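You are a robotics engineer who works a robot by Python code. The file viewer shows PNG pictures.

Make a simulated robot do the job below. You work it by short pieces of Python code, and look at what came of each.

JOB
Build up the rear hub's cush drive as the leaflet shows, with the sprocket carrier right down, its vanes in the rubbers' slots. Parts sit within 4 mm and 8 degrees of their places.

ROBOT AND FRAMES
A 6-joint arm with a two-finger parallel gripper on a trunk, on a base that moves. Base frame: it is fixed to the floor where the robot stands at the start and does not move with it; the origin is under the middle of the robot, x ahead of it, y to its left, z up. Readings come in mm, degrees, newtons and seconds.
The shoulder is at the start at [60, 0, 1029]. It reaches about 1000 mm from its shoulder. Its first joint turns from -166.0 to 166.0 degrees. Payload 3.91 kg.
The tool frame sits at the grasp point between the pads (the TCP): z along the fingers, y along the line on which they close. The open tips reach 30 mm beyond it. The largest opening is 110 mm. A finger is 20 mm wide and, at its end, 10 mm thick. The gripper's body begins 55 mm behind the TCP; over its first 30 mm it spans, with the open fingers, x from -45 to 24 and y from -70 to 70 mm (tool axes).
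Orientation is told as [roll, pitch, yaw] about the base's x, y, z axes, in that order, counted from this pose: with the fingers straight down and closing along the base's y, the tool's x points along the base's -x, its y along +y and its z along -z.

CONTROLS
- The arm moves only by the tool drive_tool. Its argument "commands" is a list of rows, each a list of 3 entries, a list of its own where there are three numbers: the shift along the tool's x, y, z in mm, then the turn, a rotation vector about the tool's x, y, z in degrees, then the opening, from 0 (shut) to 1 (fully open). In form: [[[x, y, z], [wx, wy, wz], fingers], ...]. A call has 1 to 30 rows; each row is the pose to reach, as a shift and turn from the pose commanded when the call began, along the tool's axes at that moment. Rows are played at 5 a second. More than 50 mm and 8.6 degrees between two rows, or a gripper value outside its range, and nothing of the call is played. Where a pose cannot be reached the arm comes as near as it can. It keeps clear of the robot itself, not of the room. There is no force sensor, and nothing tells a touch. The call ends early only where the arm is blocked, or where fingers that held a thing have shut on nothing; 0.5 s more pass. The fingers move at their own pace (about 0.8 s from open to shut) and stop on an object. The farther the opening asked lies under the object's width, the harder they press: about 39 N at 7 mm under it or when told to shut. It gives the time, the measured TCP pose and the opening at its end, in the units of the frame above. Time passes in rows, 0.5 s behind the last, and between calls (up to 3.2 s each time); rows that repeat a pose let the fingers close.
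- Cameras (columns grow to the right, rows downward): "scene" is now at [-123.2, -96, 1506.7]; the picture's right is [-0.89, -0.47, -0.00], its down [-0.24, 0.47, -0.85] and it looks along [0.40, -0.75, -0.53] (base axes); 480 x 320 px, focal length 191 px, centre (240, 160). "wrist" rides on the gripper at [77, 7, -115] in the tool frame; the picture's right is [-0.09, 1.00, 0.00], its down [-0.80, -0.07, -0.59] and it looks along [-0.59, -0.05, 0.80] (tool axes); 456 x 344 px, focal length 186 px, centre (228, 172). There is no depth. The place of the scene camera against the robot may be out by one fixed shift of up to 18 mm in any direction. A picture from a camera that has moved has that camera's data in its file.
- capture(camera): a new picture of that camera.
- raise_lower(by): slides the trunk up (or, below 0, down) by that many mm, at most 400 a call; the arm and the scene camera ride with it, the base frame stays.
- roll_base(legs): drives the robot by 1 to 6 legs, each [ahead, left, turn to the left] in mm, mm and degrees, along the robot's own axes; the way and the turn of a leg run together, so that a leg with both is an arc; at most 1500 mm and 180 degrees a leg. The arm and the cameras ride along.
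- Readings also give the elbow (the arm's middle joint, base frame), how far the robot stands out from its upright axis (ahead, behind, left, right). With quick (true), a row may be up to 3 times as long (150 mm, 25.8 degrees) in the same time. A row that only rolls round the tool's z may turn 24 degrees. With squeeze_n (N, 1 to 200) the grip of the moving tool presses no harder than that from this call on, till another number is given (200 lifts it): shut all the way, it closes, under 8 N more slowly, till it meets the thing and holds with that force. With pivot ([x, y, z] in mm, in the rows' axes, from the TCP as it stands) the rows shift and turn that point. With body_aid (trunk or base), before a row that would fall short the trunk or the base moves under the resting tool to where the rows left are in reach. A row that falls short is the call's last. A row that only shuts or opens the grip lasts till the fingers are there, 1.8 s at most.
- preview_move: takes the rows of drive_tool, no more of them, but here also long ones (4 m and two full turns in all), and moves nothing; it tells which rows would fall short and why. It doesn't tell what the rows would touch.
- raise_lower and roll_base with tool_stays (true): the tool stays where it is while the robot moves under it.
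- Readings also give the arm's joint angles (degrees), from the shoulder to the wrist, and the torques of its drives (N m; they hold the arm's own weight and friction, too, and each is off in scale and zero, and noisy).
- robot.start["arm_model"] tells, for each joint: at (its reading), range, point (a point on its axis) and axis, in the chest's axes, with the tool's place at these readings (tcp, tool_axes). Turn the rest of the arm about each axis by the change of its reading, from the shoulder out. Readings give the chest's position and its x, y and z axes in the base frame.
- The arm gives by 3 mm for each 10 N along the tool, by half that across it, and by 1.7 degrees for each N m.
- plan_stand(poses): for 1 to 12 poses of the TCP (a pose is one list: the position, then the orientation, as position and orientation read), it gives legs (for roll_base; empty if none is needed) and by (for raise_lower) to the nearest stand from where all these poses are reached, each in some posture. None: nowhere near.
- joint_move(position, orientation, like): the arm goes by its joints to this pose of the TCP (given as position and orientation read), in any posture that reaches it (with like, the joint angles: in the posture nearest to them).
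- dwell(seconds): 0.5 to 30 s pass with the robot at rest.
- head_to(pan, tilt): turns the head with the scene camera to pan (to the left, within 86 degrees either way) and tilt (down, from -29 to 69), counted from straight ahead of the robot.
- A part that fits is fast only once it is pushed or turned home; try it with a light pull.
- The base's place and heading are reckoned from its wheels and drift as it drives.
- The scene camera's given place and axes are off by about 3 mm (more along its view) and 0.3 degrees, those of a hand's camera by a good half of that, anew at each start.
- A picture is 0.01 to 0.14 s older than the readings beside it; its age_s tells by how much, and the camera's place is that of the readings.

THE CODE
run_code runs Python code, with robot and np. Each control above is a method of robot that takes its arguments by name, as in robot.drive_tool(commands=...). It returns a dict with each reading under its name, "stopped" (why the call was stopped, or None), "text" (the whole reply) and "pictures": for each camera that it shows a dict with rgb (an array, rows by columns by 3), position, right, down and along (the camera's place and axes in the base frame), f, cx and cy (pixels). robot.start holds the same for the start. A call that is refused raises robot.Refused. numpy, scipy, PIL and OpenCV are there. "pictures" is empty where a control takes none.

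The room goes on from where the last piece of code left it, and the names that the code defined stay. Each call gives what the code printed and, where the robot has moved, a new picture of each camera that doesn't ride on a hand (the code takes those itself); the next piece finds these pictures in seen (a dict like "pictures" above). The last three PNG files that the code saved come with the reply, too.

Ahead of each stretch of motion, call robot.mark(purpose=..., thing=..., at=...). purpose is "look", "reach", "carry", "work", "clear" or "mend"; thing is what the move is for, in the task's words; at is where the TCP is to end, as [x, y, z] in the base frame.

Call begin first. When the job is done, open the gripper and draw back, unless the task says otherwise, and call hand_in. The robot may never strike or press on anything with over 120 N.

Request:
begin()

```text
The code runs in /workdir/runs/start0.
t: 0.0
position: [-216.3, -558.5, 1249.9]
orientation: [0.1, -0.1, 0.0]
width: 109.8
joint angles: [110.2, 43.9, 0.0, 25.6, 0.0, 110.5, -110.2]
joint torques: [0.72, -25.51, -1.38, -8.02, -0.62, 0.31, -0.15]
elbow: [-29.2, -246.9, 1374.2]
trunk travel left (down, up): [-444.0, 96.0]
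robot x, y, heading: [1.1, 4.4, 0.0]
stands out: [280.0, 319.0, 280.0, 632.0]
chest position: [-1.0, -3.2, 1032.7]
chest axes: [[1.0, 0.0, 0.0013], [0.0, 1.0, 0.002], [-0.0013, -0.002, 1.0]]
head pan, tilt: [-62.3, 31.8]
at 0 s; pictures: scene
```

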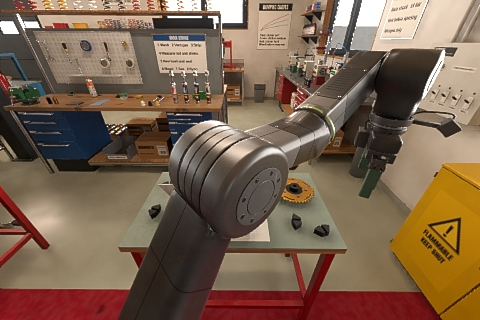

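```python
import json
from PIL import Image
print({k:v for k,v in robot.start.items() if k not in('pictures','text')})
def save(p,name,s=3):
    im=Image.fromarray(np.asarray(p['rgb']).astype(np.uint8)); im=im.resize((im.width*s,im.height*s),Image.LANCZOS); im.save(name)
a=robot.capture(camera='scene'); b=robot.capture(camera='wrist')
print(a['text']);print(b['text'])
S0=a['pictures']['scene'];W0=b['pictures']['wrist']
save(S0,'s.png');save(W0,'w.png')
for p in (S0,W0): print({k:v for k,v in p.items() if k!='rgb'})
```

```text
{'stopped': None, 't': 0.0, 'position': [-216.3, -558.5, 1249.9], 'orientation': [0.1, -0.1, 0.0], 'width': 109.8, 'joint angles': [110.2, 43.9, 0.0, 25.6, 0.0, 110.5, -110.2], 'joint torques': [0.72, -25.51, -1.38, -8.02, -0.62, 0.31, -0.15], 'elbow': [-29.2, -246.9, 1374.2], 'trunk travel left (down, up)': [-444.0, 96.0], 'robot x, y, heading': [1.1, 4.4, 0.0], 'stands out': [280.0, 319.0, 280.0, 632.0], 'chest position': [-1.0, -3.2, 1032.7], 'chest axes': [[1.0, 0.0, 0.0013], [0.0, 1.0, 0.002], [-0.0013, -0.002, 1.0]], 'head pan, tilt': [-62.3, 31.8], 'arm_model': {'at': [110.17, 43.88, 0.0, 25.58, 0.0, 110.48, -110.17], 'range': [[-164.0, 164.0], [-84.0, 118.0], [0.0, 0.0], [2.0, 152.0], [-164.0, 164.0], [-115.0, 115.0], [-172.0, 172.0]], 'point': [[61.1, 1.7, -184.0], [61.4, 2.1, -4.0], [30.7, -81.7, 89.2], [-28.5, -243.2, 341.2], [-71.8, -360.9, 335.1], [-211.8, -553.5, 421.6], [-211.9, -553.7, 351.6]], 'axis': [[-0.0013, -0.002, -1.0], [0.9387, -0.3449, -0.0006], [0.0, 0.0, 0.0], [0.9387, -0.3449, -0.0006], [-0.3225, -0.8783, 0.3531], [0.9387, -0.3449, -0.0006], [-0.0017, -0.003, -1.0]], 'slides': [False, False, False, False, False, False, False], 'tcp': [-212.2, -554.1, 216.6], 'tool_axes': [[-1.0, 0.0, 0.0017], [0.0, 1.0, -0.003], [-0.0017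, -0.003, -1.0]]}}
taken
taken
{'position': array([-123.2,  -96. , 1506.7]), 'right': array([-0.8852, -0.4652, -0.0021]), 'down': array([-0.2439,  0.468 , -0.8494]), 'along': array([ 0.3962, -0.7514, -0.5277]), 'f': 191.2, 'cx': 240.0, 'cy': 160.0, 'age_s': 0.022}
{'position': array([-292.4, -553.2, 1363.8]), 'right': array([0.0876, 0.9961, 0.0024]), 'down': array([ 0.8007, -0.0718,  0.5948]), 'along': array([ 0.5927, -0.0502, -0.8039]), 'f': 186.2, 'cx': 228.0, 'cy': 172.0, 'age_s': 0.018}
at 0 s; pictures: s.png, w.png
```

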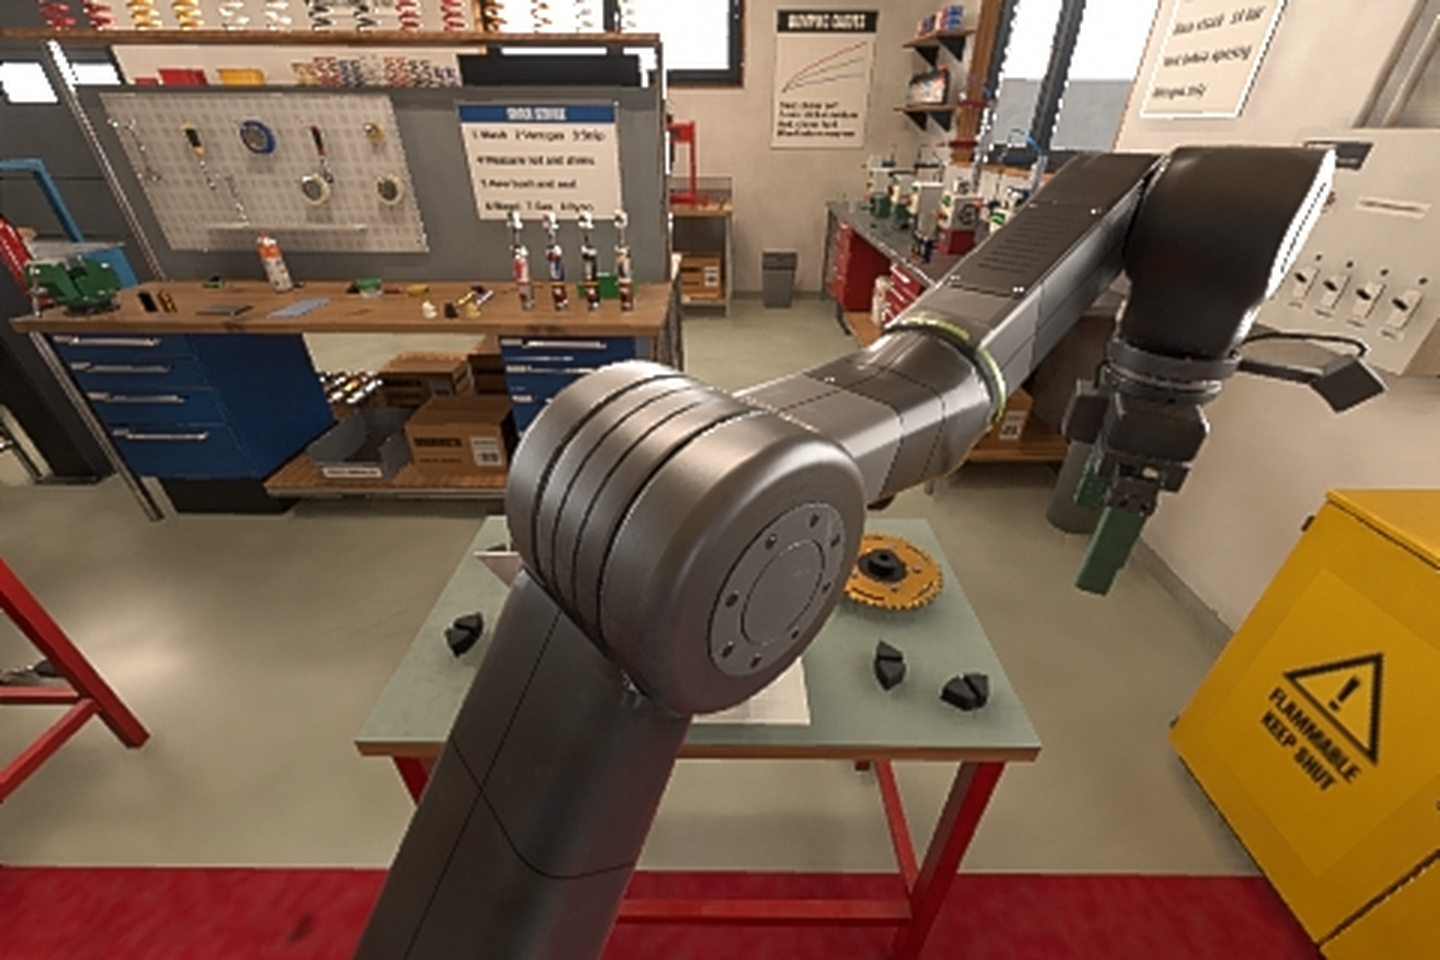

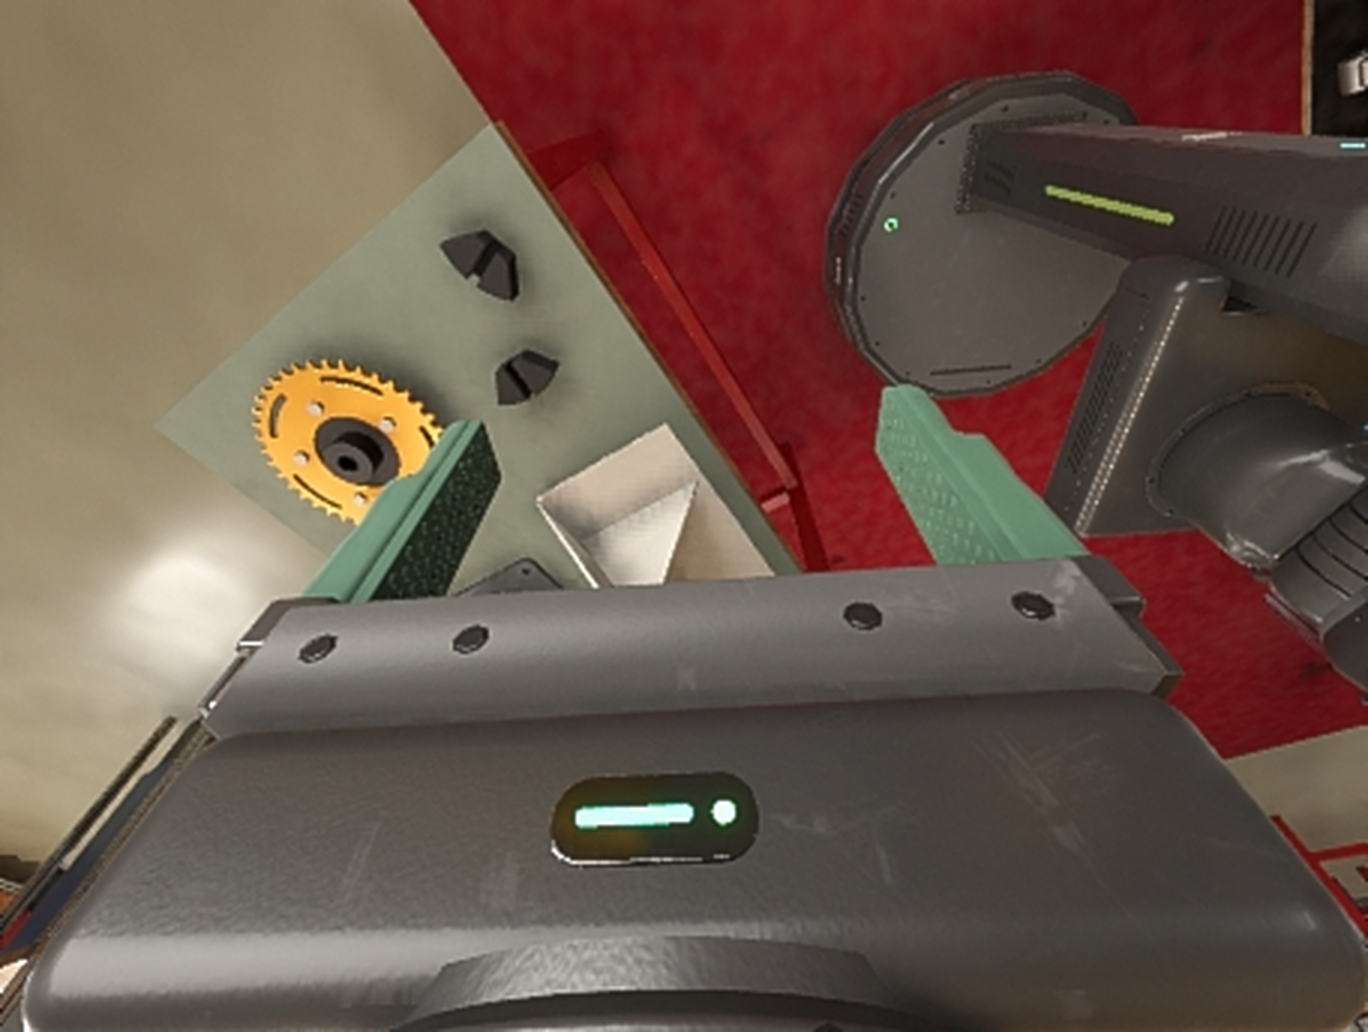

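```python
def ray(p,u,v,s=1):
    u=(u+0.5)/s-0.5; v=(v+0.5)/s-0.5
    d=np.array(p['along'])+np.array(p['right'])*(u-p['cx'])/p['f']+np.array(p['down'])*(v-p['cy'])/p['f']
    return np.array(p['position'],float),d/np.linalg.norm(d)
def tri(rs):
    A=np.zeros((3,3));b=np.zeros(3)
    for o,d in rs:
        M=np.eye(3)-np.outer(d,d);A+=M;b+=M@o
    x=np.linalg.solve(A,b)
    return x.round(1),[round(float(np.linalg.norm(np.cross(x-o,d))),1) for o,d in rs]
def onz(p,u,v,z,s=1):
    o,d=ray(p,u,v,s);return o+d*(z-o[2])/d[2]
def proj(p,X):
    X=np.asarray(X,float)-p['position'];z=X@p['along']
    return np.stack([p['cx']+p['f']*(X@p['right'])/z,p['cy']+p['f']*(X@p['down'])/z],-1)
for n,s,w in [('near corner',(1041,746),(497,121)),('far corner',(924,519),(154,427)),('sprk',(881,556),(347,462)),('r1',(966,690),(483,263)),('r2',(889,665),(527,376)),('tray',(810,723),(667,424))]:
    print(n,tri([ray(S0,*s,3),ray(W0,*w,3)]))
```

```text
near corner (array([-290.4, -710.9,  791.6]), [4.4, 4.4])
far corner (array([  -41.4, -1200.6,   774.2]), [2.7, 2.7])
sprk (array([  -3. , -956.3,  830.9]), [5.2, 5.2])
r1 (array([-185.7, -753.8,  797.2]), [3.1, 3.1])
r2 (array([ -74.9, -738.8,  805.4]), [3.7, 3.7])
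tray (array([ 1.000e-01, -5.991e+02,  7.914e+02]), [3.0, 3.0])
at 0 s; pictures: none, as the robot has not moved
```

```python
for s in [(1041,746),(924,519),(357,740),(489,517),(463,635),(476,553),(810,723),(693,723)]:
    print(s,onz(S0,*s,783,3).round(0))
def crop(p,box,name,s=8):
    im=Image.fromarray(np.asarray(p['rgb']).astype(np.uint8)).crop(box); im=im.resize((im.width*s,im.height*s),Image.BICUBIC); im.save(name)
crop(S0,(110,150,360,270),'c.png',6)
```

```text
(1041, 746) [-288. -720.  783.]
(924, 519) [  -41. -1191.   783.]
(357, 740) [ 551. -291.  783.]
(489, 517) [ 799. -762.  783.]
(463, 635) [ 576. -495.  783.]
(476, 553) [ 726. -660.  783.]
(810, 723) [   4. -607.  783.]
(693, 723) [ 152. -530.  783.]
at 0 s; pictures: c.png
```

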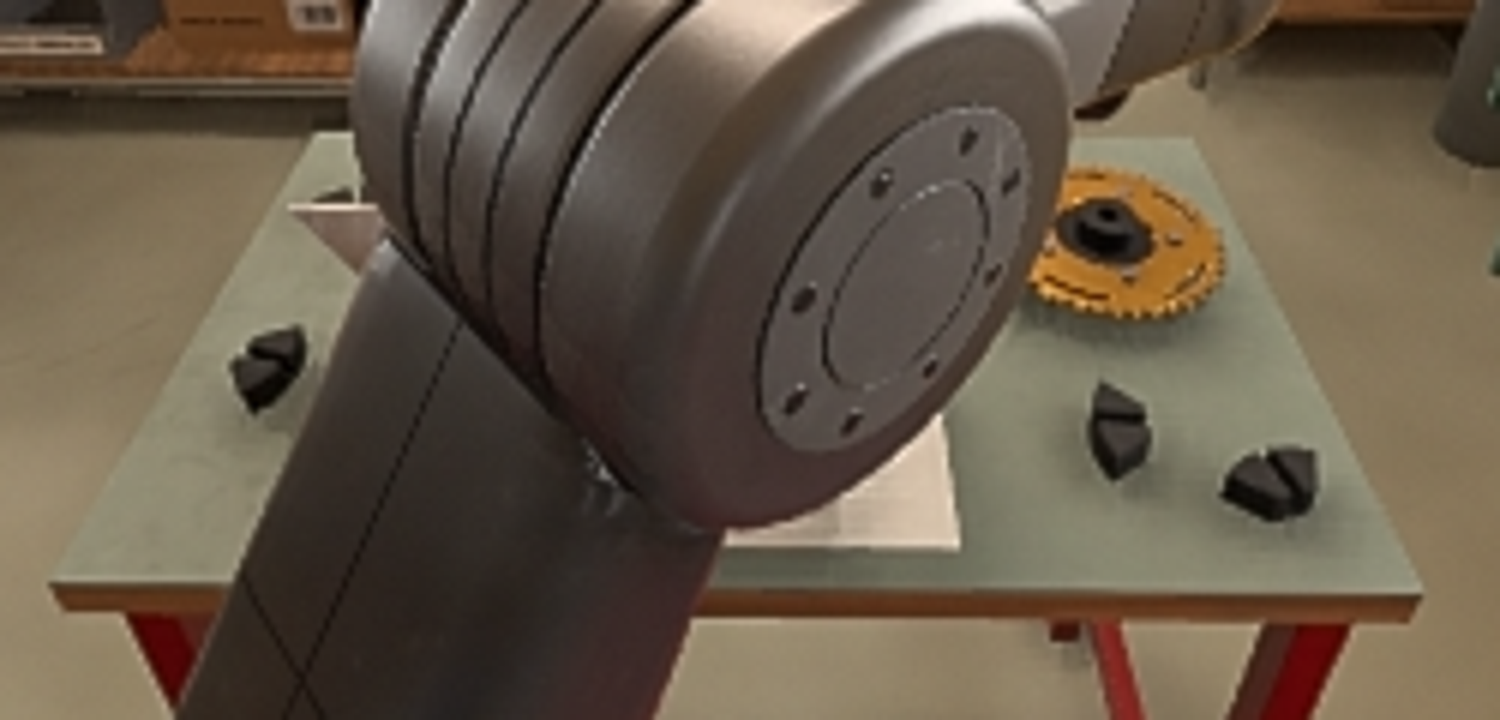

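```python
for s in [(1172,735),(1320,955),(1230,640),(1130,540),(905,950),(870,770),(1070,530)]:
    print(s,onz(S0,*s,0,3).round(0))
c=onz(S0,1172,735,0,3)
for z in (700,800,900,1000,1100): print(z,onz(S0,1327,492,z,3).round(0),onz(S0,1439,490,z,3).round(0))
for w in [(0,0),(684,0),(1367,0),(1305,0),(1305,130),(0,500),(410,0),(600,135)]:
    print(w,onz(W0,*w,0,3).round(0))
help(robot.roll_base)
```

```text
(1172, 735) [ -802. -1610.     0.]
(1320, 955) [-1016. -1136.    -0.]
(1230, 640) [-1023. -2133.     0.]
(1130, 540) [ -759. -2625.     0.]
(905, 950) [-231. -734.    0.]
(870, 770) [  -55. -1099.     0.]
(1070, 530) [ -532. -2587.     0.]
700 [ -926. -1918.   700.] [-1185. -2064.   700.]
800 [ -827. -1692.   800.] [-1054. -1820.   800.]
900 [ -727. -1467.   900.] [ -922. -1576.   900.]
1000 [ -628. -1241.  1000.] [ -790. -1332.  1000.]
1100 [ -528. -1015.  1100.] [ -659. -1088.  1100.]
(0, 0) [ -549. -1764.     0.]
(684, 0) [-442. -539.    0.]
(1367, 0) [-334.  690.    0.]
(1305, 0) [-344.  579.   -0.]
(1305, 130) [-140.  689.    0.]
(0, 500) [  470. -2652.     0.]
(410, 0) [ -485. -1030.     0.]
(600, 135) [-257. -725.    0.]
Help on function call in module __main__:

call(**given)
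at 0 s; pictures: none, as the robot has not moved
```

```python
robot.mark(purpose="look",thing="work table with hub, rubbers and leaflet",at=[-625,-245,1250])
r=robot.roll_base(legs=[[75,-185,-62.9]]);print(r['text'])
r=robot.head_to(pan=0,tilt=45);print(r['text'])
S1=robot.capture(camera='scene')['pictures']['scene']
print({k:v for k,v in S1.items() if k!='rgb'})
crop(S1,(100,90,380,250),'c.png',6)
```

```text
t: 3.1
position: [-624.7, -266.8, 1250.1]
orientation: [0.2, -0.2, -61.5]
width: 109.8
joint angles: [110.2, 43.8, 0.0, 25.6, 0.1, 110.6, -110.2]
joint torques: [0.32, -24.74, -1.29, -8.4, -0.67, 0.4, -0.13]
elbow: [-261.0, -280.0, 1374.6]
trunk travel left (down, up): [-444.0, 96.0]
robot x, y, heading: [-30.5, -190.2, -61.6]
stands out: [280.0, 319.0, 280.0, 631.0]
chest position: [-34.9, -189.7, 1033.0]
chest axes: [[0.4773, -0.8787, 0.0014], [0.8787, 0.4773, 0.0019], [-0.0023, 0.0003, 1.0]]
head pan, tilt: [-62.3, 31.8]
t: 4.9
position: [-623.7, -267.4, 1249.6]
orientation: [0.2, -0.2, -61.5]
width: 109.8
joint angles: [110.2, 43.9, 0.0, 25.5, 0.0, 110.6, -110.2]
joint torques: [0.78, -25.77, -1.75, -7.78, -0.6, 0.37, -0.15]
elbow: [-262.6, -282.5, 1373.2]
trunk travel left (down, up): [-444.0, 96.0]
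robot x, y, heading: [-30.5, -190.2, -61.6]
stands out: [280.0, 319.0, 280.0, 632.0]
chest position: [-35.0, -189.8, 1033.0]
chest axes: [[0.4777, -0.8785, 0.0013], [0.8785, 0.4777, 0.002], [-0.0024, 0.0002, 1.0]]
head pan, tilt: [0.1, 45.0]
{'position': array([ -70.6, -122.7, 1483.8]), 'right': array([-0.8778, -0.479 , -0.002 ]), 'down': array([-0.3371,  0.6208, -0.7077]), 'along': array([ 0.3402, -0.6206, -0.7065]), 'f': 191.2, 'cx': 240.0, 'cy': 160.0, 'age_s': 0.029}
at 5 s; pictures: scene, c.png
```

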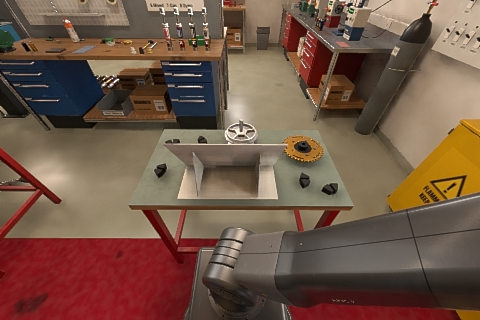

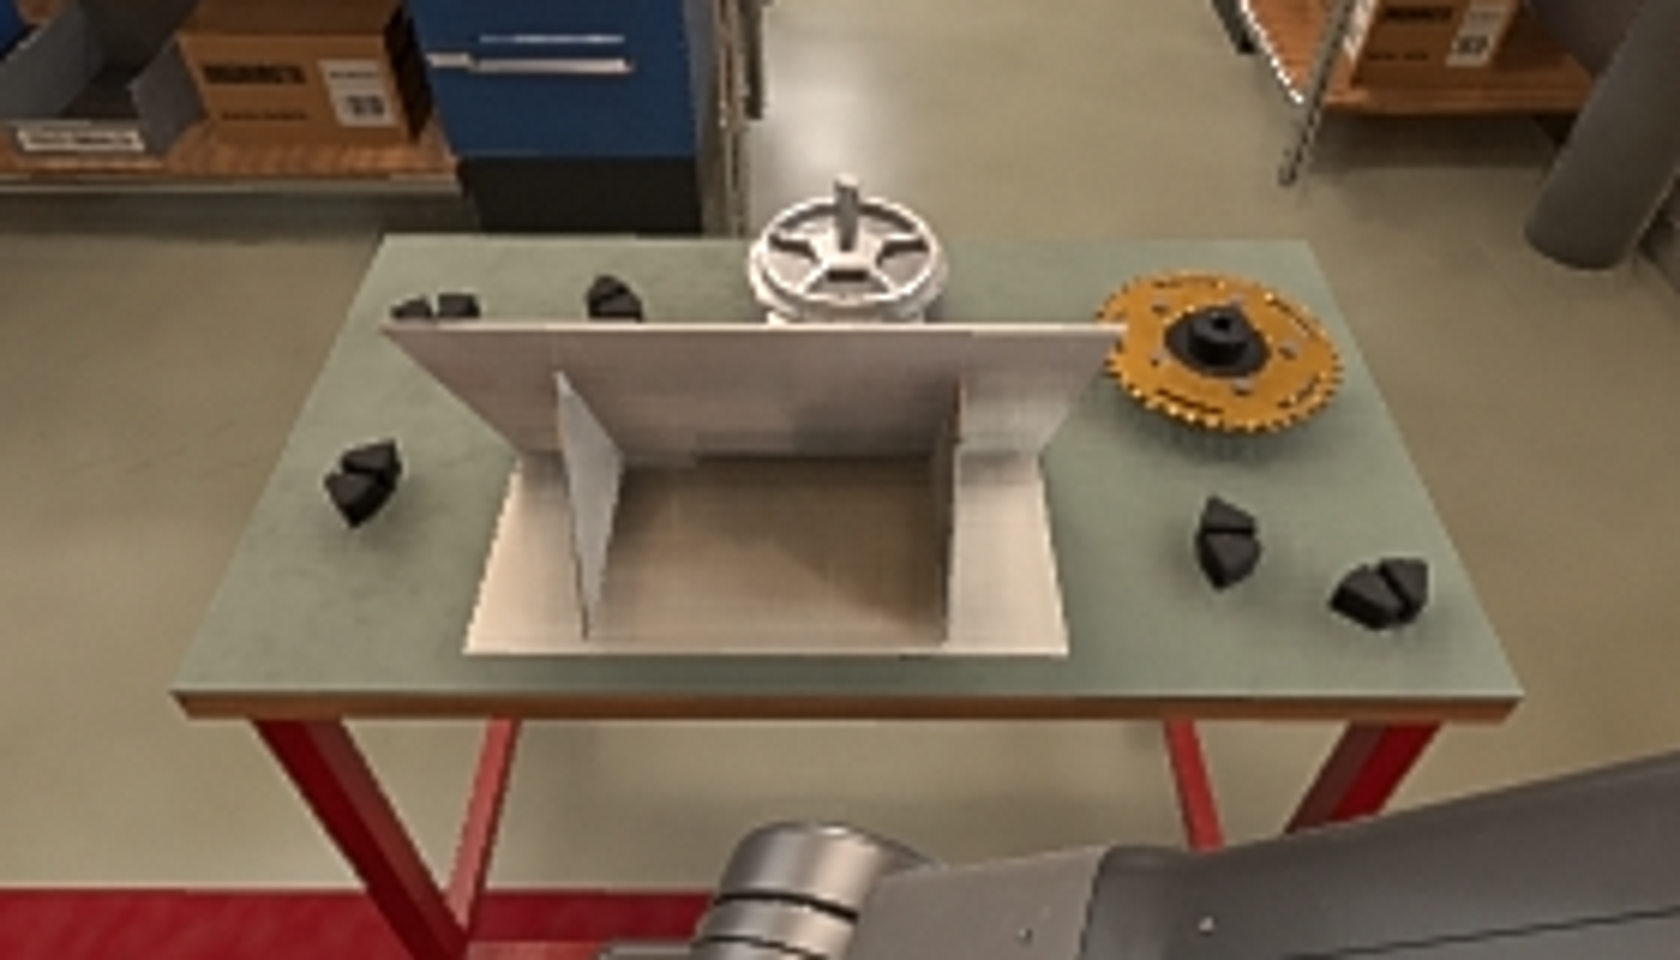

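```python
save(S1,'s.png',4)
th=np.radians(27.1);U=np.array([np.cos(th),np.sin(th),0]);V=np.array([np.sin(th),-np.cos(th),0])
def uv(X): return np.array([X@U,X@V,X[2]]).round(0)
def c1(u,v): return (100+(u+.5)/6-.5,90+(v+.5)/6-.5)
for n,s in dict(nl=(172,690),nr=(1523,696),fl=(386,235),fr=(1308,241),sl=(463,654),sr=(1068,654),sl2=(520,455),sr2=(1038,455)).items():
    X=onz(S1,*c1(*s),783);print(n,X.round(0),uv(X))
print('stand top',tri([ray(S1,*c1(382,326)),ray(S0,476,553,3)]),tri([ray(S1,*c1(1127,327)),ray(W0,537,500,3)]))
print('spr',tri([ray(S1,*c1(1222,323)),ray(W0,347,462,3),ray(S0,881,556,3)]))
for n,s in dict(redleg=(59,203),bench1=(52,130),bench2=(222,130),gas=(362,134),cab=(388,205),redb=(318,122)).items():
    X=onz(S1,*s,0);print(n,X.round(0),uv(X))
for n,s in dict(redleg=(140,745),bench1=(160,520),benchbase=(290,512)).items():
    X=onz(S0,*s,0,3);print(n,X.round(0),uv(X))
for z in (800,850,900,950): print(z,uv(onz(S0,660,330,z,3)),uv(onz(S0,15,325,z,3)))
```

```text
nl [ 553. -280.  783.] [365. 502. 783.]
nr [-279. -728.  783.] [-580.  521.  783.]
fl [ 814. -754.  783.] [ 381. 1042.  783.]
fr [  -27. -1198.   783.] [-569. 1054.  783.]
sl [ 394. -401.  783.] [168. 536. 783.]
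sr [  12. -609.  783.] [-267.  547.  783.]
sl2 [ 487. -575.  783.] [171. 733. 783.]
sr2 [ 104. -783.  783.] [-264.  744.  783.]
stand top (array([ 364.9, -416.6, 1092.2]), [3.0, 3.0]) (array([  21.6, -731.3,  951.8]), [37.0, 37.0])
spr (array([   2.7, -963.6,  826.4]), [8.0, 9.0, 3.3])
redleg [1811. -170.    0.] [1535.  976.    0.]
bench1 [3070. -740.    0.] [2396. 2058.    0.]
bench2 [ 1115. -1800.     0.] [ 173. 2110.    0.]
gas [ -493. -2575.     0.] [-1612.  2068.     0.]
cab [ -781. -1557.     0.] [-1404.  1030.     0.]
redb [   58. -2582.     0.] [-1125.  2325.     0.]
redleg [1818. -203.    0.] [1526. 1008.    0.]
bench1 [3093. -779.    0.] [2399. 2103.    0.]
benchbase [ 2638. -1088.     0.] [1852. 2170.    0.]
800 [ 121. 2325.  800.] [2831. 2383.  800.]
850 [ 101. 2163.  850.] [2620. 2216.  850.]
900 [  82. 2000.  900.] [2409. 2050.  900.]
950 [  62. 1838.  950.] [2198. 1883.  950.]
at 5 s; pictures: s.png
```

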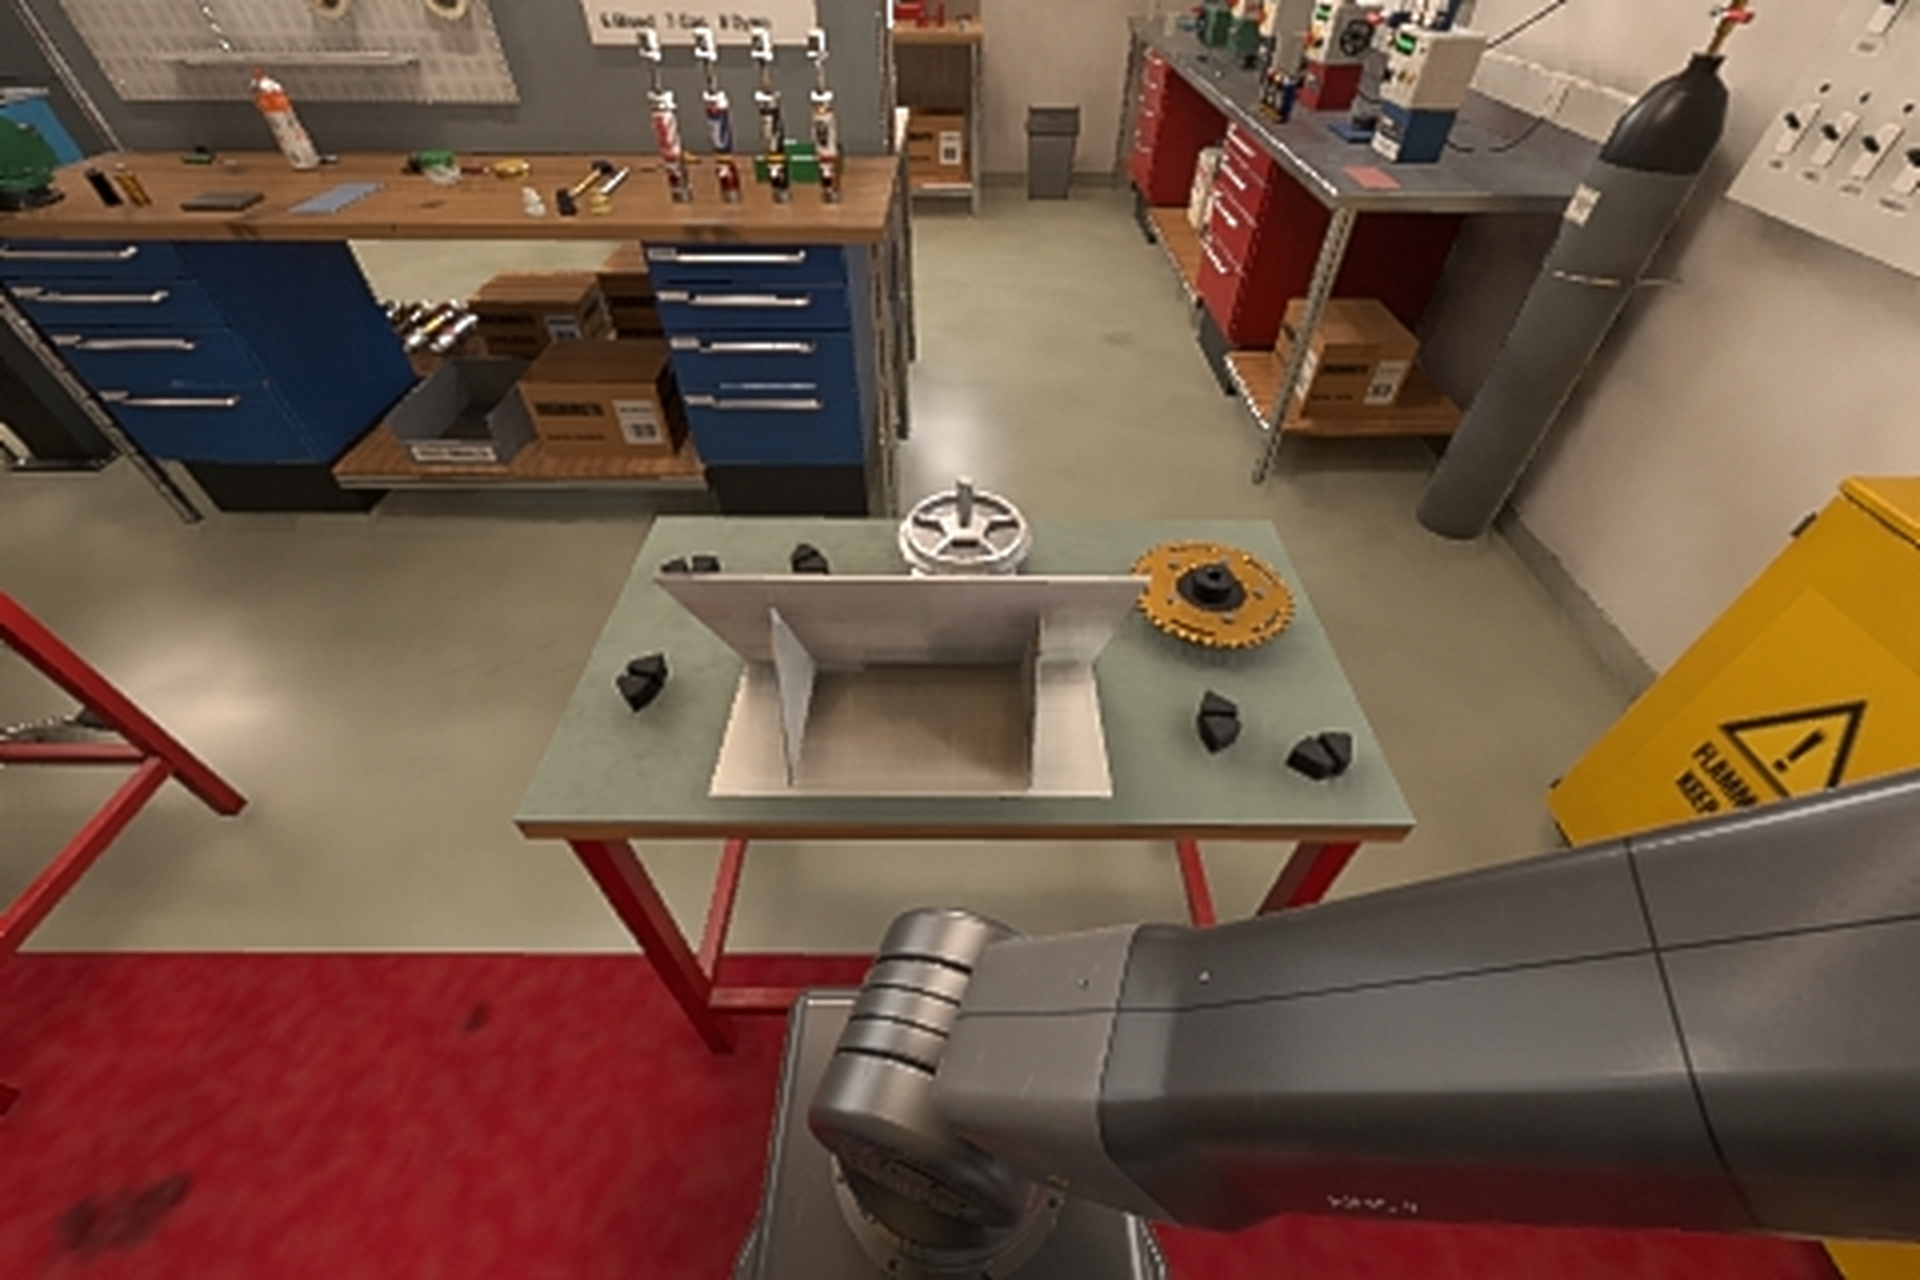

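```python
th=np.radians(28.2);U=np.array([np.cos(th),np.sin(th),0]);V=np.array([np.sin(th),-np.cos(th),0])
for n,s in dict(nl=(172,690),nr=(1523,696),fl=(386,235),fr=(1308,241)).items():
    X=onz(S1,*c1(*s),783);print(n,uv(X))
for n,s in dict(a=(363,482),b=(437,312),c=(613,303),d=(1227,540),e=(1380,593)).items():
    X=onz(S1,*c1(*s),800);print(n,uv(X))
print('hub',[uv(onz(S1,*c1(848,245),z)) for z in (850,880,910)])
print('spr',uv(onz(S1,*c1(1222,323),840)))
print('robot',uv(np.array([-30.5,-190.2,0])))
```

```text
nl [355. 509. 783.]
nr [-590.  509.  783.]
fl [ 361. 1049.  783.]
fr [-589. 1043.  783.]
a [271. 690. 800.]
b [266. 904. 800.]
c [104. 918. 800.]
d [-409.  634.  800.]
e [-509.  585.  800.]
hub [array([-118.,  942.,  850.]), array([-118.,  901.,  880.]), array([-118.,  860.,  910.])]
spr [-443.  844.  840.]
robot [-117.  153.    0.]
at 5 s; pictures: none, as the robot has not moved
```

```python
endp=U*(-190+558)+V*(1402+216)+np.array([0,0,1250])
robot.mark(purpose="look",thing="leaflet and rear hub, from the table's working side",at=endp.round(0).tolist())
r=robot.roll_base(legs=[[0,485,0],[0,565,-90],[0,540,0],[0,565,-90],[0,555,0]]);print(r['text'])
S2=robot.capture(camera='scene')['pictures']['scene']
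print({k:v for k,v in S2.items() if k!='rgb'})
crop(S2,(100,70,380,250),'c.png',6)
```

```text
t: 20.9
position: [1164.3, -1241.9, 1248.2]
orientation: [0.2, 0.0, 122.9]
width: 109.8
joint angles: [110.1, 44.2, 0.0, 24.7, 0.0, 111.2, -110.1]
joint torques: [1.42, -26.6, -1.32, -8.09, -0.62, 0.26, -0.19]
elbow: [800.8, -1257.3, 1372.6]
trunk travel left (down, up): [-444.0, 96.0]
robot x, y, heading: [579.4, -1369.4, 122.8]
stands out: [280.0, 319.0, 280.0, 633.0]
chest position: [580.0, -1365.2, 1029.0]
chest axes: [[-0.5435, 0.8394, 0.0013], [-0.8394, -0.5435, 0.0023], [0.0027, 0.0001, 1.0]]
head pan, tilt: [0.1, 45.0]
cut short: leg 2, 4
{'position': array([  622. , -1428.8,  1479.8]), 'right': array([ 0.8385,  0.5448, -0.0023]), 'down': array([ 0.3835, -0.5933, -0.7077]), 'along': array([-0.387 ,  0.5926, -0.7065]), 'f': 191.2, 'cx': 240.0, 'cy': 160.0, 'age_s': 0.017}
at 21 s; pictures: scene, c.png
```

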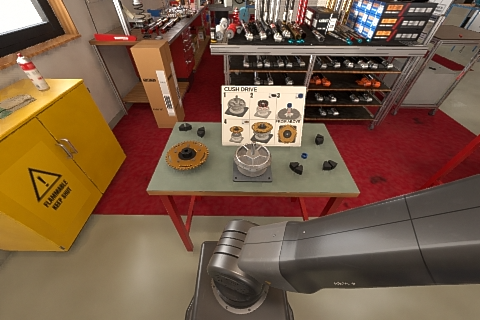

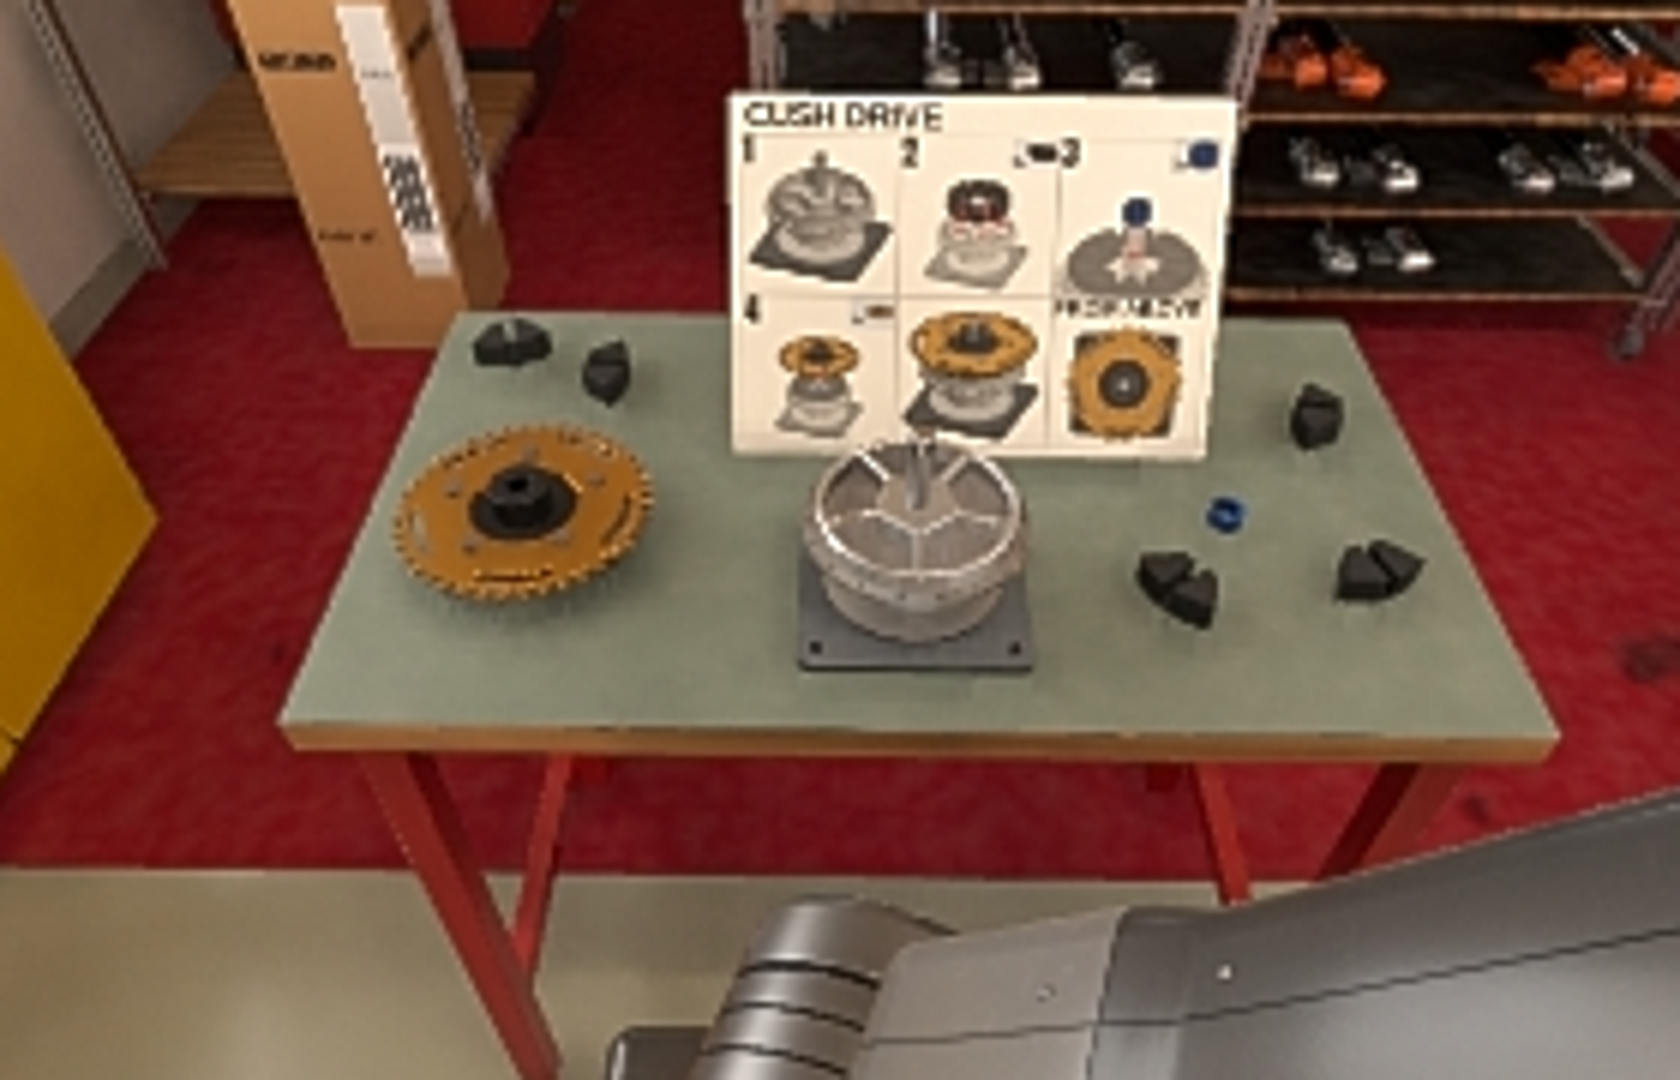

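```python
print({k:v for k,v in r.items() if k not in('pictures','text')})
def cap(cam,n=6):
    ps=[robot.capture(camera=cam)['pictures'][cam] for i in range(n)]
    p=dict(ps[-1]);p['rgb']=np.mean([np.asarray(q['rgb'],float) for q in ps],0)
    p['sd']=float(np.std([np.asarray(q['rgb'],float) for q in ps],0).mean())
    return p
S2=cap('scene');print(S2['sd'])
crop(S2,(215,80,315,155),'c.png',14)
def c2(u,v): return (100+(u+.5)/6-.5,70+(v+.5)/6-.5)
h=np.radians(122.8);F=np.array([np.cos(h),np.sin(h),0]);L=np.array([-np.sin(h),np.cos(h),0]);O=np.array([579.4,-1369.4,0])
def fl(X): X=X-O;return np.array([X@F,X@L,X[2]]).round(0)
for n,s in dict(nl=(279,722),nr=(1559,736),fl=(458,313),fr=(1343,320),p1=(798,664),p2=(1034,666),s1=(733,455),s2=(1206,460)).items():
    X=onz(S2,*c2(*s),783);print(n,fl(X))
for n,s in dict(a=(1316,415),b=(1378,570),c=(1178,588),d=(607,372),e=(512,342),sp=(1226,514)).items():
    X=onz(S2,*c2(*s),798);print(n,fl(X))
print('hub',[fl(onz(S2,*c2(920,503),z)) for z in (850,880,910)])
print('spr',fl(onz(S2,*c2(517,483),840)))
```

```text
{'stopped': None, 't': 20.9, 'position': [1164.3, -1241.9, 1248.2], 'orientation': [0.2, 0.0, 122.9], 'width': 109.8, 'joint angles': [110.1, 44.2, 0.0, 24.7, 0.0, 111.2, -110.1], 'joint torques': [1.42, -26.6, -1.32, -8.09, -0.62, 0.26, -0.19], 'elbow': [800.8, -1257.3, 1372.6], 'trunk travel left (down, up)': [-444.0, 96.0], 'robot x, y, heading': [579.4, -1369.4, 122.8], 'stands out': [280.0, 319.0, 280.0, 633.0], 'chest position': [580.0, -1365.2, 1029.0], 'chest axes': [[-0.5435, 0.8394, 0.0013], [-0.8394, -0.5435, 0.0023], [0.0027, 0.0001, 1.0]], 'head pan, tilt': [0.1, 45.0], 'cut short': 'leg 2, 4'}
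0.662955724020299
nl [435. 419. 783.]
nr [ 425. -526.  783.]
fl [974. 416. 783.]
fr [ 961. -531.  783.]
p1 [491.  35. 783.]
p2 [ 490. -148.  783.]
s1 [740. 103. 783.]
s2 [ 734. -335.  783.]
a [ 781. -446.  798.]
b [ 579. -439.  798.]
c [ 558. -271.  798.]
d [848. 234. 798.]
e [899. 339. 798.]
sp [ 645. -330.  798.]
hub [array([603., -62., 850.]), array([571., -59., 880.]), array([539., -56., 910.])]
spr [638. 272. 840.]
at 21 s; pictures: c.png
```

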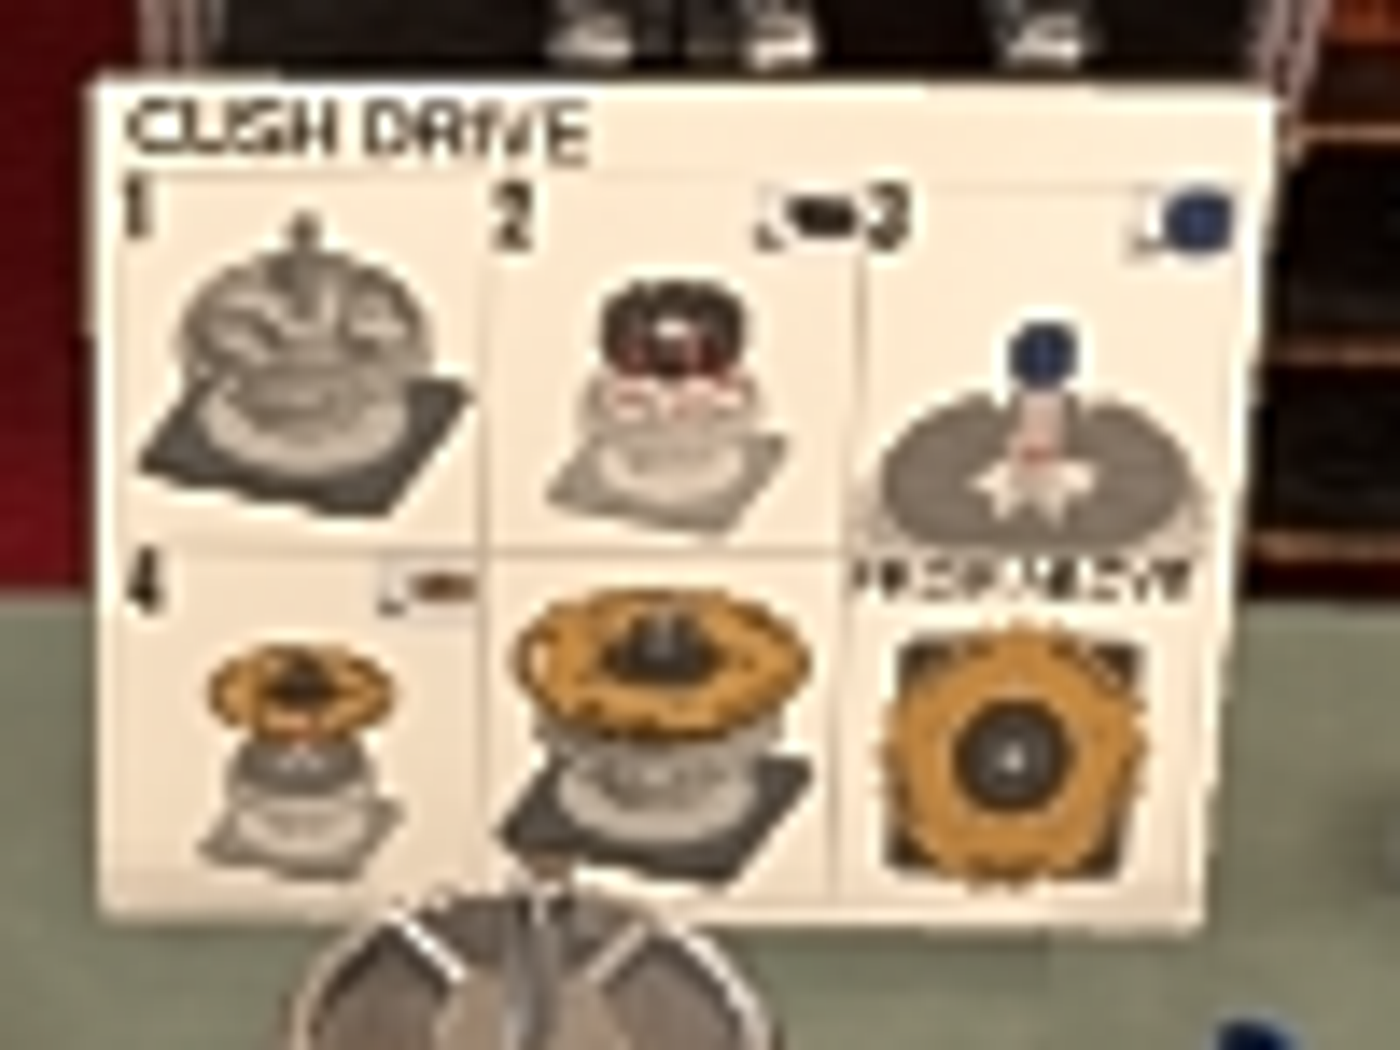

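```python
robot.mark(purpose="reach",thing="rubbers on the table (stand from which all parts are in reach)",at=(np.array(r['position'])+160*F+20*L).round(0).tolist())
r=robot.roll_base(legs=[[160,20,0]]);print(r['text'])
S3=cap('scene')
print({k:v for k,v in S3.items() if k!='rgb'})
crop(S3,(130,100,390,250),'c.png',7)
```

```text
t: 22.7
position: [1059.2, -1118.6, 1250.0]
orientation: [0.1, 0.0, 122.8]
width: 109.8
joint angles: [110.2, 44.0, 0.0, 24.9, 0.0, 111.1, -110.2]
joint torques: [0.5, -25.47, -1.43, -8.06, -0.67, 0.31, -0.12]
elbow: [697.3, -1130.0, 1374.7]
trunk travel left (down, up): [-444.0, 96.0]
robot x, y, heading: [474.5, -1240.6, 122.8]
stands out: [280.0, 318.0, 280.0, 632.0]
chest position: [476.4, -1240.1, 1029.2]
chest axes: [[-0.5422, 0.8402, 0.0012], [-0.8402, -0.5422, 0.002], [0.0023, 0.0001, 1.0]]
head pan, tilt: [0.1, 45.0]
{'position': array([  518.1, -1304.6,  1479.8]), 'right': array([ 0.8394,  0.5435, -0.002 ]), 'down': array([ 0.3829, -0.5939, -0.7076]), 'along': array([-0.3858,  0.5932, -0.7066]), 'f': 191.2, 'cx': 240.0, 'cy': 160.0, 'age_s': 0.022, 'sd': 0.66054315673546}
at 23 s; pictures: scene, c.png
```

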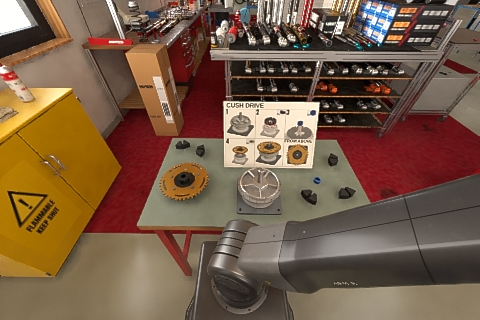

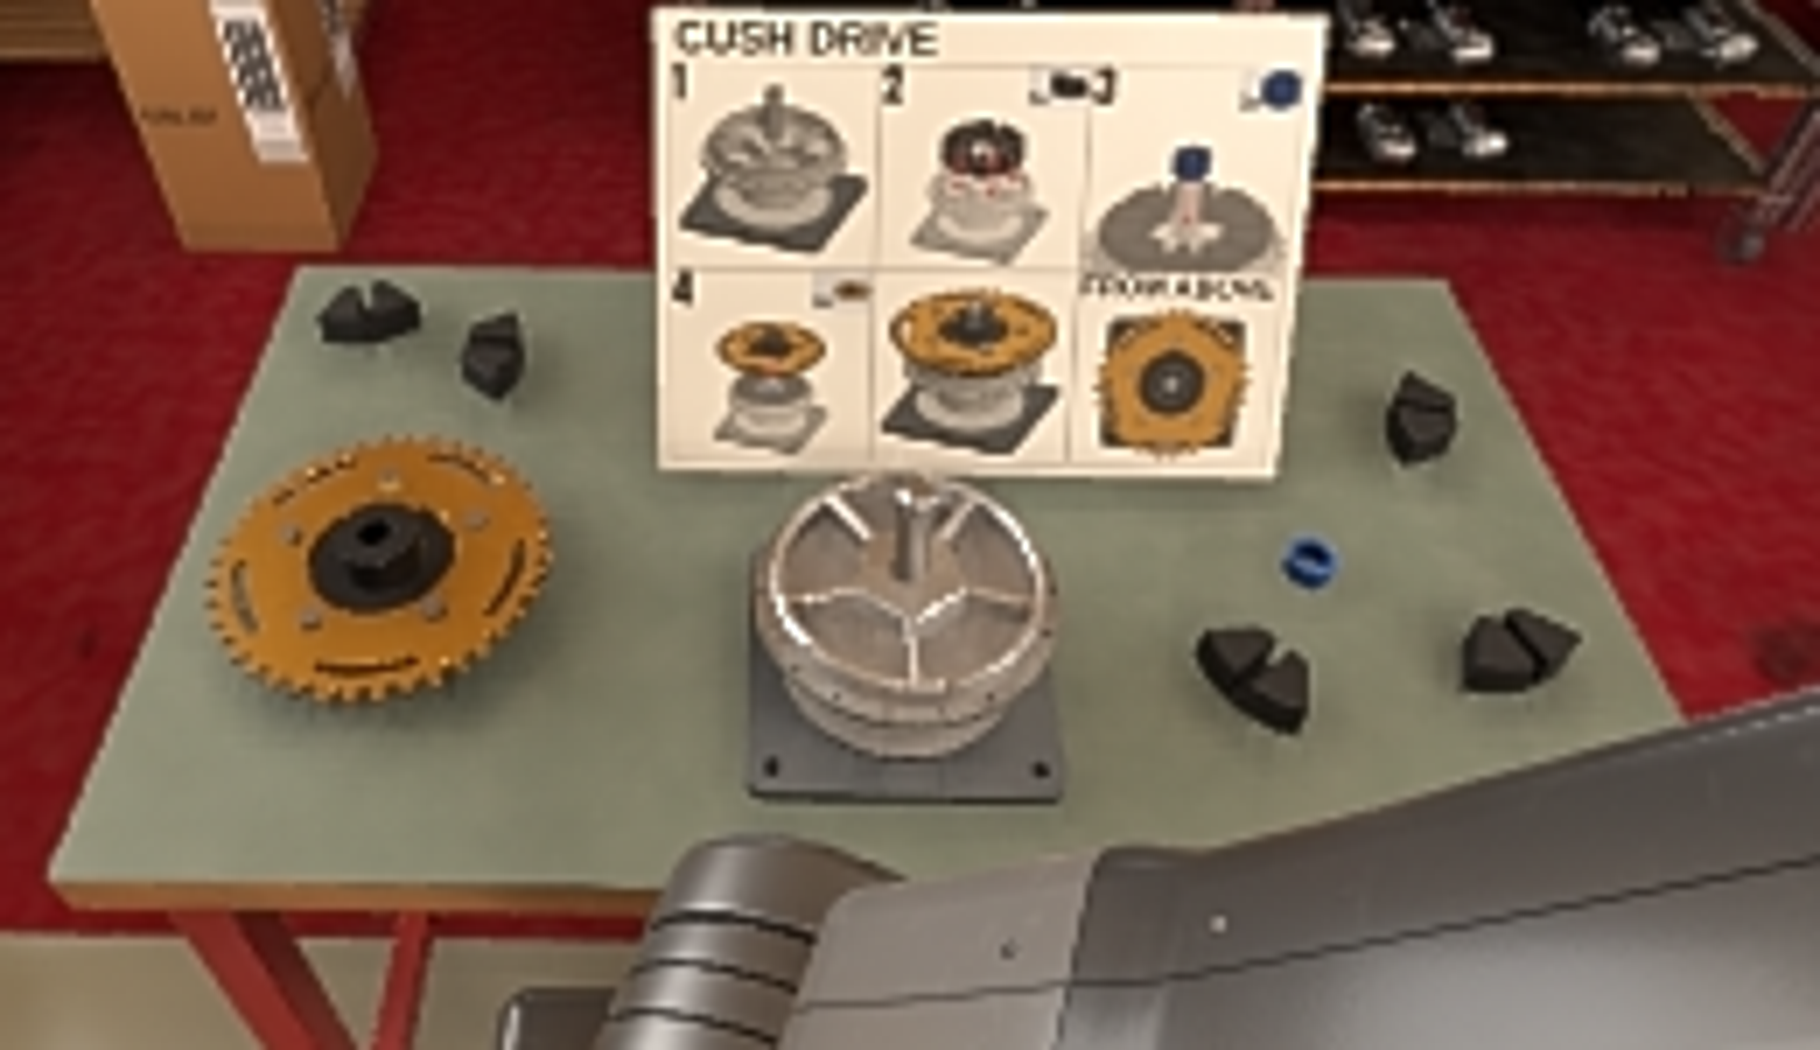

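```python
from scipy.spatial.transform import Rotation as Rot
import cv2
HD=122.8;O=np.array([474.5,-1240.6,0]);RW=Rot.from_euler('z',HD,degrees=True).as_matrix()
def toW(X): return RW.T@(np.asarray(X,float)-O)
def toB(X): return (RW@np.asarray(X,float)+O)
def picW(p):
    q=dict(p);q['position']=toW(p['position'])
    M=np.stack([RW.T@np.array(p[k]) for k in('right','down','along')],1);u,s,vt=np.linalg.svd(M);M=u@vt
    q['right'],q['down'],q['along']=M.T
    return q
R0=np.diag([-1.,1,-1])
def Rpsi(psi): return Rot.from_euler('z',psi,degrees=True).as_matrix()@R0
def meas(r):
    R=RW.T@Rot.from_euler('xyz',r['orientation'],degrees=True).as_matrix()@R0
    return toW(r['position']),R
def psi_of(R): return Rot.from_matrix(R@R0).as_euler('xyz',degrees=True)
last=r
p0,Rm=meas(r);CMD=dict(p=p0,psi=psi_of(Rm)[2],g=1.0)
LOG=[]
def rows_for(P):
    Rc=Rpsi(CMD['psi']);rows=[]
    for q in P:
        d=Rc.T@(np.array(q[:3])-CMD['p'])
        rows.append([[float(x) for x in d],[0.,0.,float(-(q[3]-CMD['psi']))],float(np.clip(q[4],0,1))])
    return rows
def plan(wps,v=42,w=7.5,acc=14,rad=40,vend=None):
    pts=[np.array([*CMD['p'],CMD['psi'],CMD['g']])]+[np.array(x,float) for x in wps]
    dense=[pts[0]]
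    for i in range(1,len(pts)-1):
        a,b,c=pts[i-1],pts[i],pts[i+1]
        la=np.linalg.norm((a-b)[:3])+1e-6;lc=np.linalg.norm((c-b)[:3])+1e-6
        A=b+(a-b)*min(rad/la,.5);C=b+(c-b)*min(rad/lc,.5)
        for t in np.linspace(0,1,12): dense.append((1-t)**2*A+2*t*(1-t)*b+t*t*C)
    dense.append(pts[-1]);D=np.array(dense);dd=np.diff(D,axis=0)
    ds=np.maximum(np.linalg.norm(dd[:,:3],axis=1),abs(dd[:,3])*v/w)+1e-9
    s=np.r_[0,np.cumsum(ds)];n=1
    while True:
        k=np.arange(n);st=np.minimum(np.minimum((k+1)*acc,(n-k)*(vend or acc)),v)
        if st.sum()>=s[-1]:break
        n+=1
    ss=np.cumsum(st)/st.sum()*s[-1]
    return np.stack([np.interp(ss,s,D[:,j]) for j in range(5)],1)
def show(r):
    p,R=meas(r)
    print('t',r['t'],'pos',p.round(1),'rpy',psi_of(R).round(1),'err',(p-CMD['p']).round(1),'w',r['width'],'stopped',r['stopped'])
    print('  q',r['joint angles'],'tau',r['joint torques'],'trunk',r['trunk travel left (down, up)'],r['robot x, y, heading'])
    ex={k:v for k,v in r.items() if k not in robot.start and k not in('pictures','text')}
    if ex:print('  ',ex)
def play(P,**kw):
    global last
    P=np.array(P,float);assert len(P)<=30,len(P)
    r=robot.drive_tool(commands=rows_for(P),**kw);last=r
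    CMD.update(p=P[-1,:3].copy(),psi=P[-1,3],g=P[-1,4]);LOG.append((P[-1].copy(),{k:v for k,v in r.items() if k!='pictures'}))
    show(r)
    if r['stopped']: print(r['text']);raise RuntimeError('stopped')
    return r
def go(wps,sq=None,**kw):
    return play(plan(wps,**kw),**({'squeeze_n':sq} if sq else {}))
def prev(wps): print(robot.preview_move(commands=rows_for(wps))['text'])
def mark(pu,th,at): robot.mark(purpose=pu,thing=th,at=[round(float(x),1) for x in toB(at[:3])])
WP={}
def wcap(name,s=4):
    p=picW(cap('wrist'));p['tcp'],p['R']=meas(last);p['cmd']=np.array([*CMD['p'],CMD['psi']]);p['width']=last['width'];WP[name]=p
    crop(p,(0,0,456,220),'w.png',s);return p
S3w=picW(S3);S2w=picW(S2)
def c3(u,v): return (130+(u+.5)/7-.5,100+(v+.5)/7-.5)
for n,s in dict(a=(1420,415),b=(1518,650),c=(1255,678),d=(494,356),e=(369,312),sp=(1310,563)).items():
    print(n,onz(S3w,*c3(*s),798).round(0))
print('axle top',tri([ray(S3w,*c3(912,495)),ray(S2w,*c2(922,440))]),'plate',onz(S3w,*c3(750,795),790),onz(S3w,*c3(1067,798),790))
print(CMD)
prev([[330,-370,1060,35,1],[398,-291,920,55,1],[398,-291,830,55,1],[400,-60,980,55,1]])
```

```text
a [ 614. -468.  798.]
b [ 408. -458.  798.]
c [ 387. -291.  798.]
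d [677. 213. 798.]
e [729. 319. 798.]
sp [ 476. -349.  798.]
axle top (array([407.2, -75.7, 941.2]), [0.7, 0.7]) plate [312.95536408  13.36362487 790.        ] [ 311.25053588 -167.13904235  790.        ]
{'p': array([-214.18766493, -557.56769472, 1250.        ]), 'psi': np.float64(-3.2923710569837186e-15), 'g': 1.0}
every row is in reach
at 23 s; pictures: scene
```

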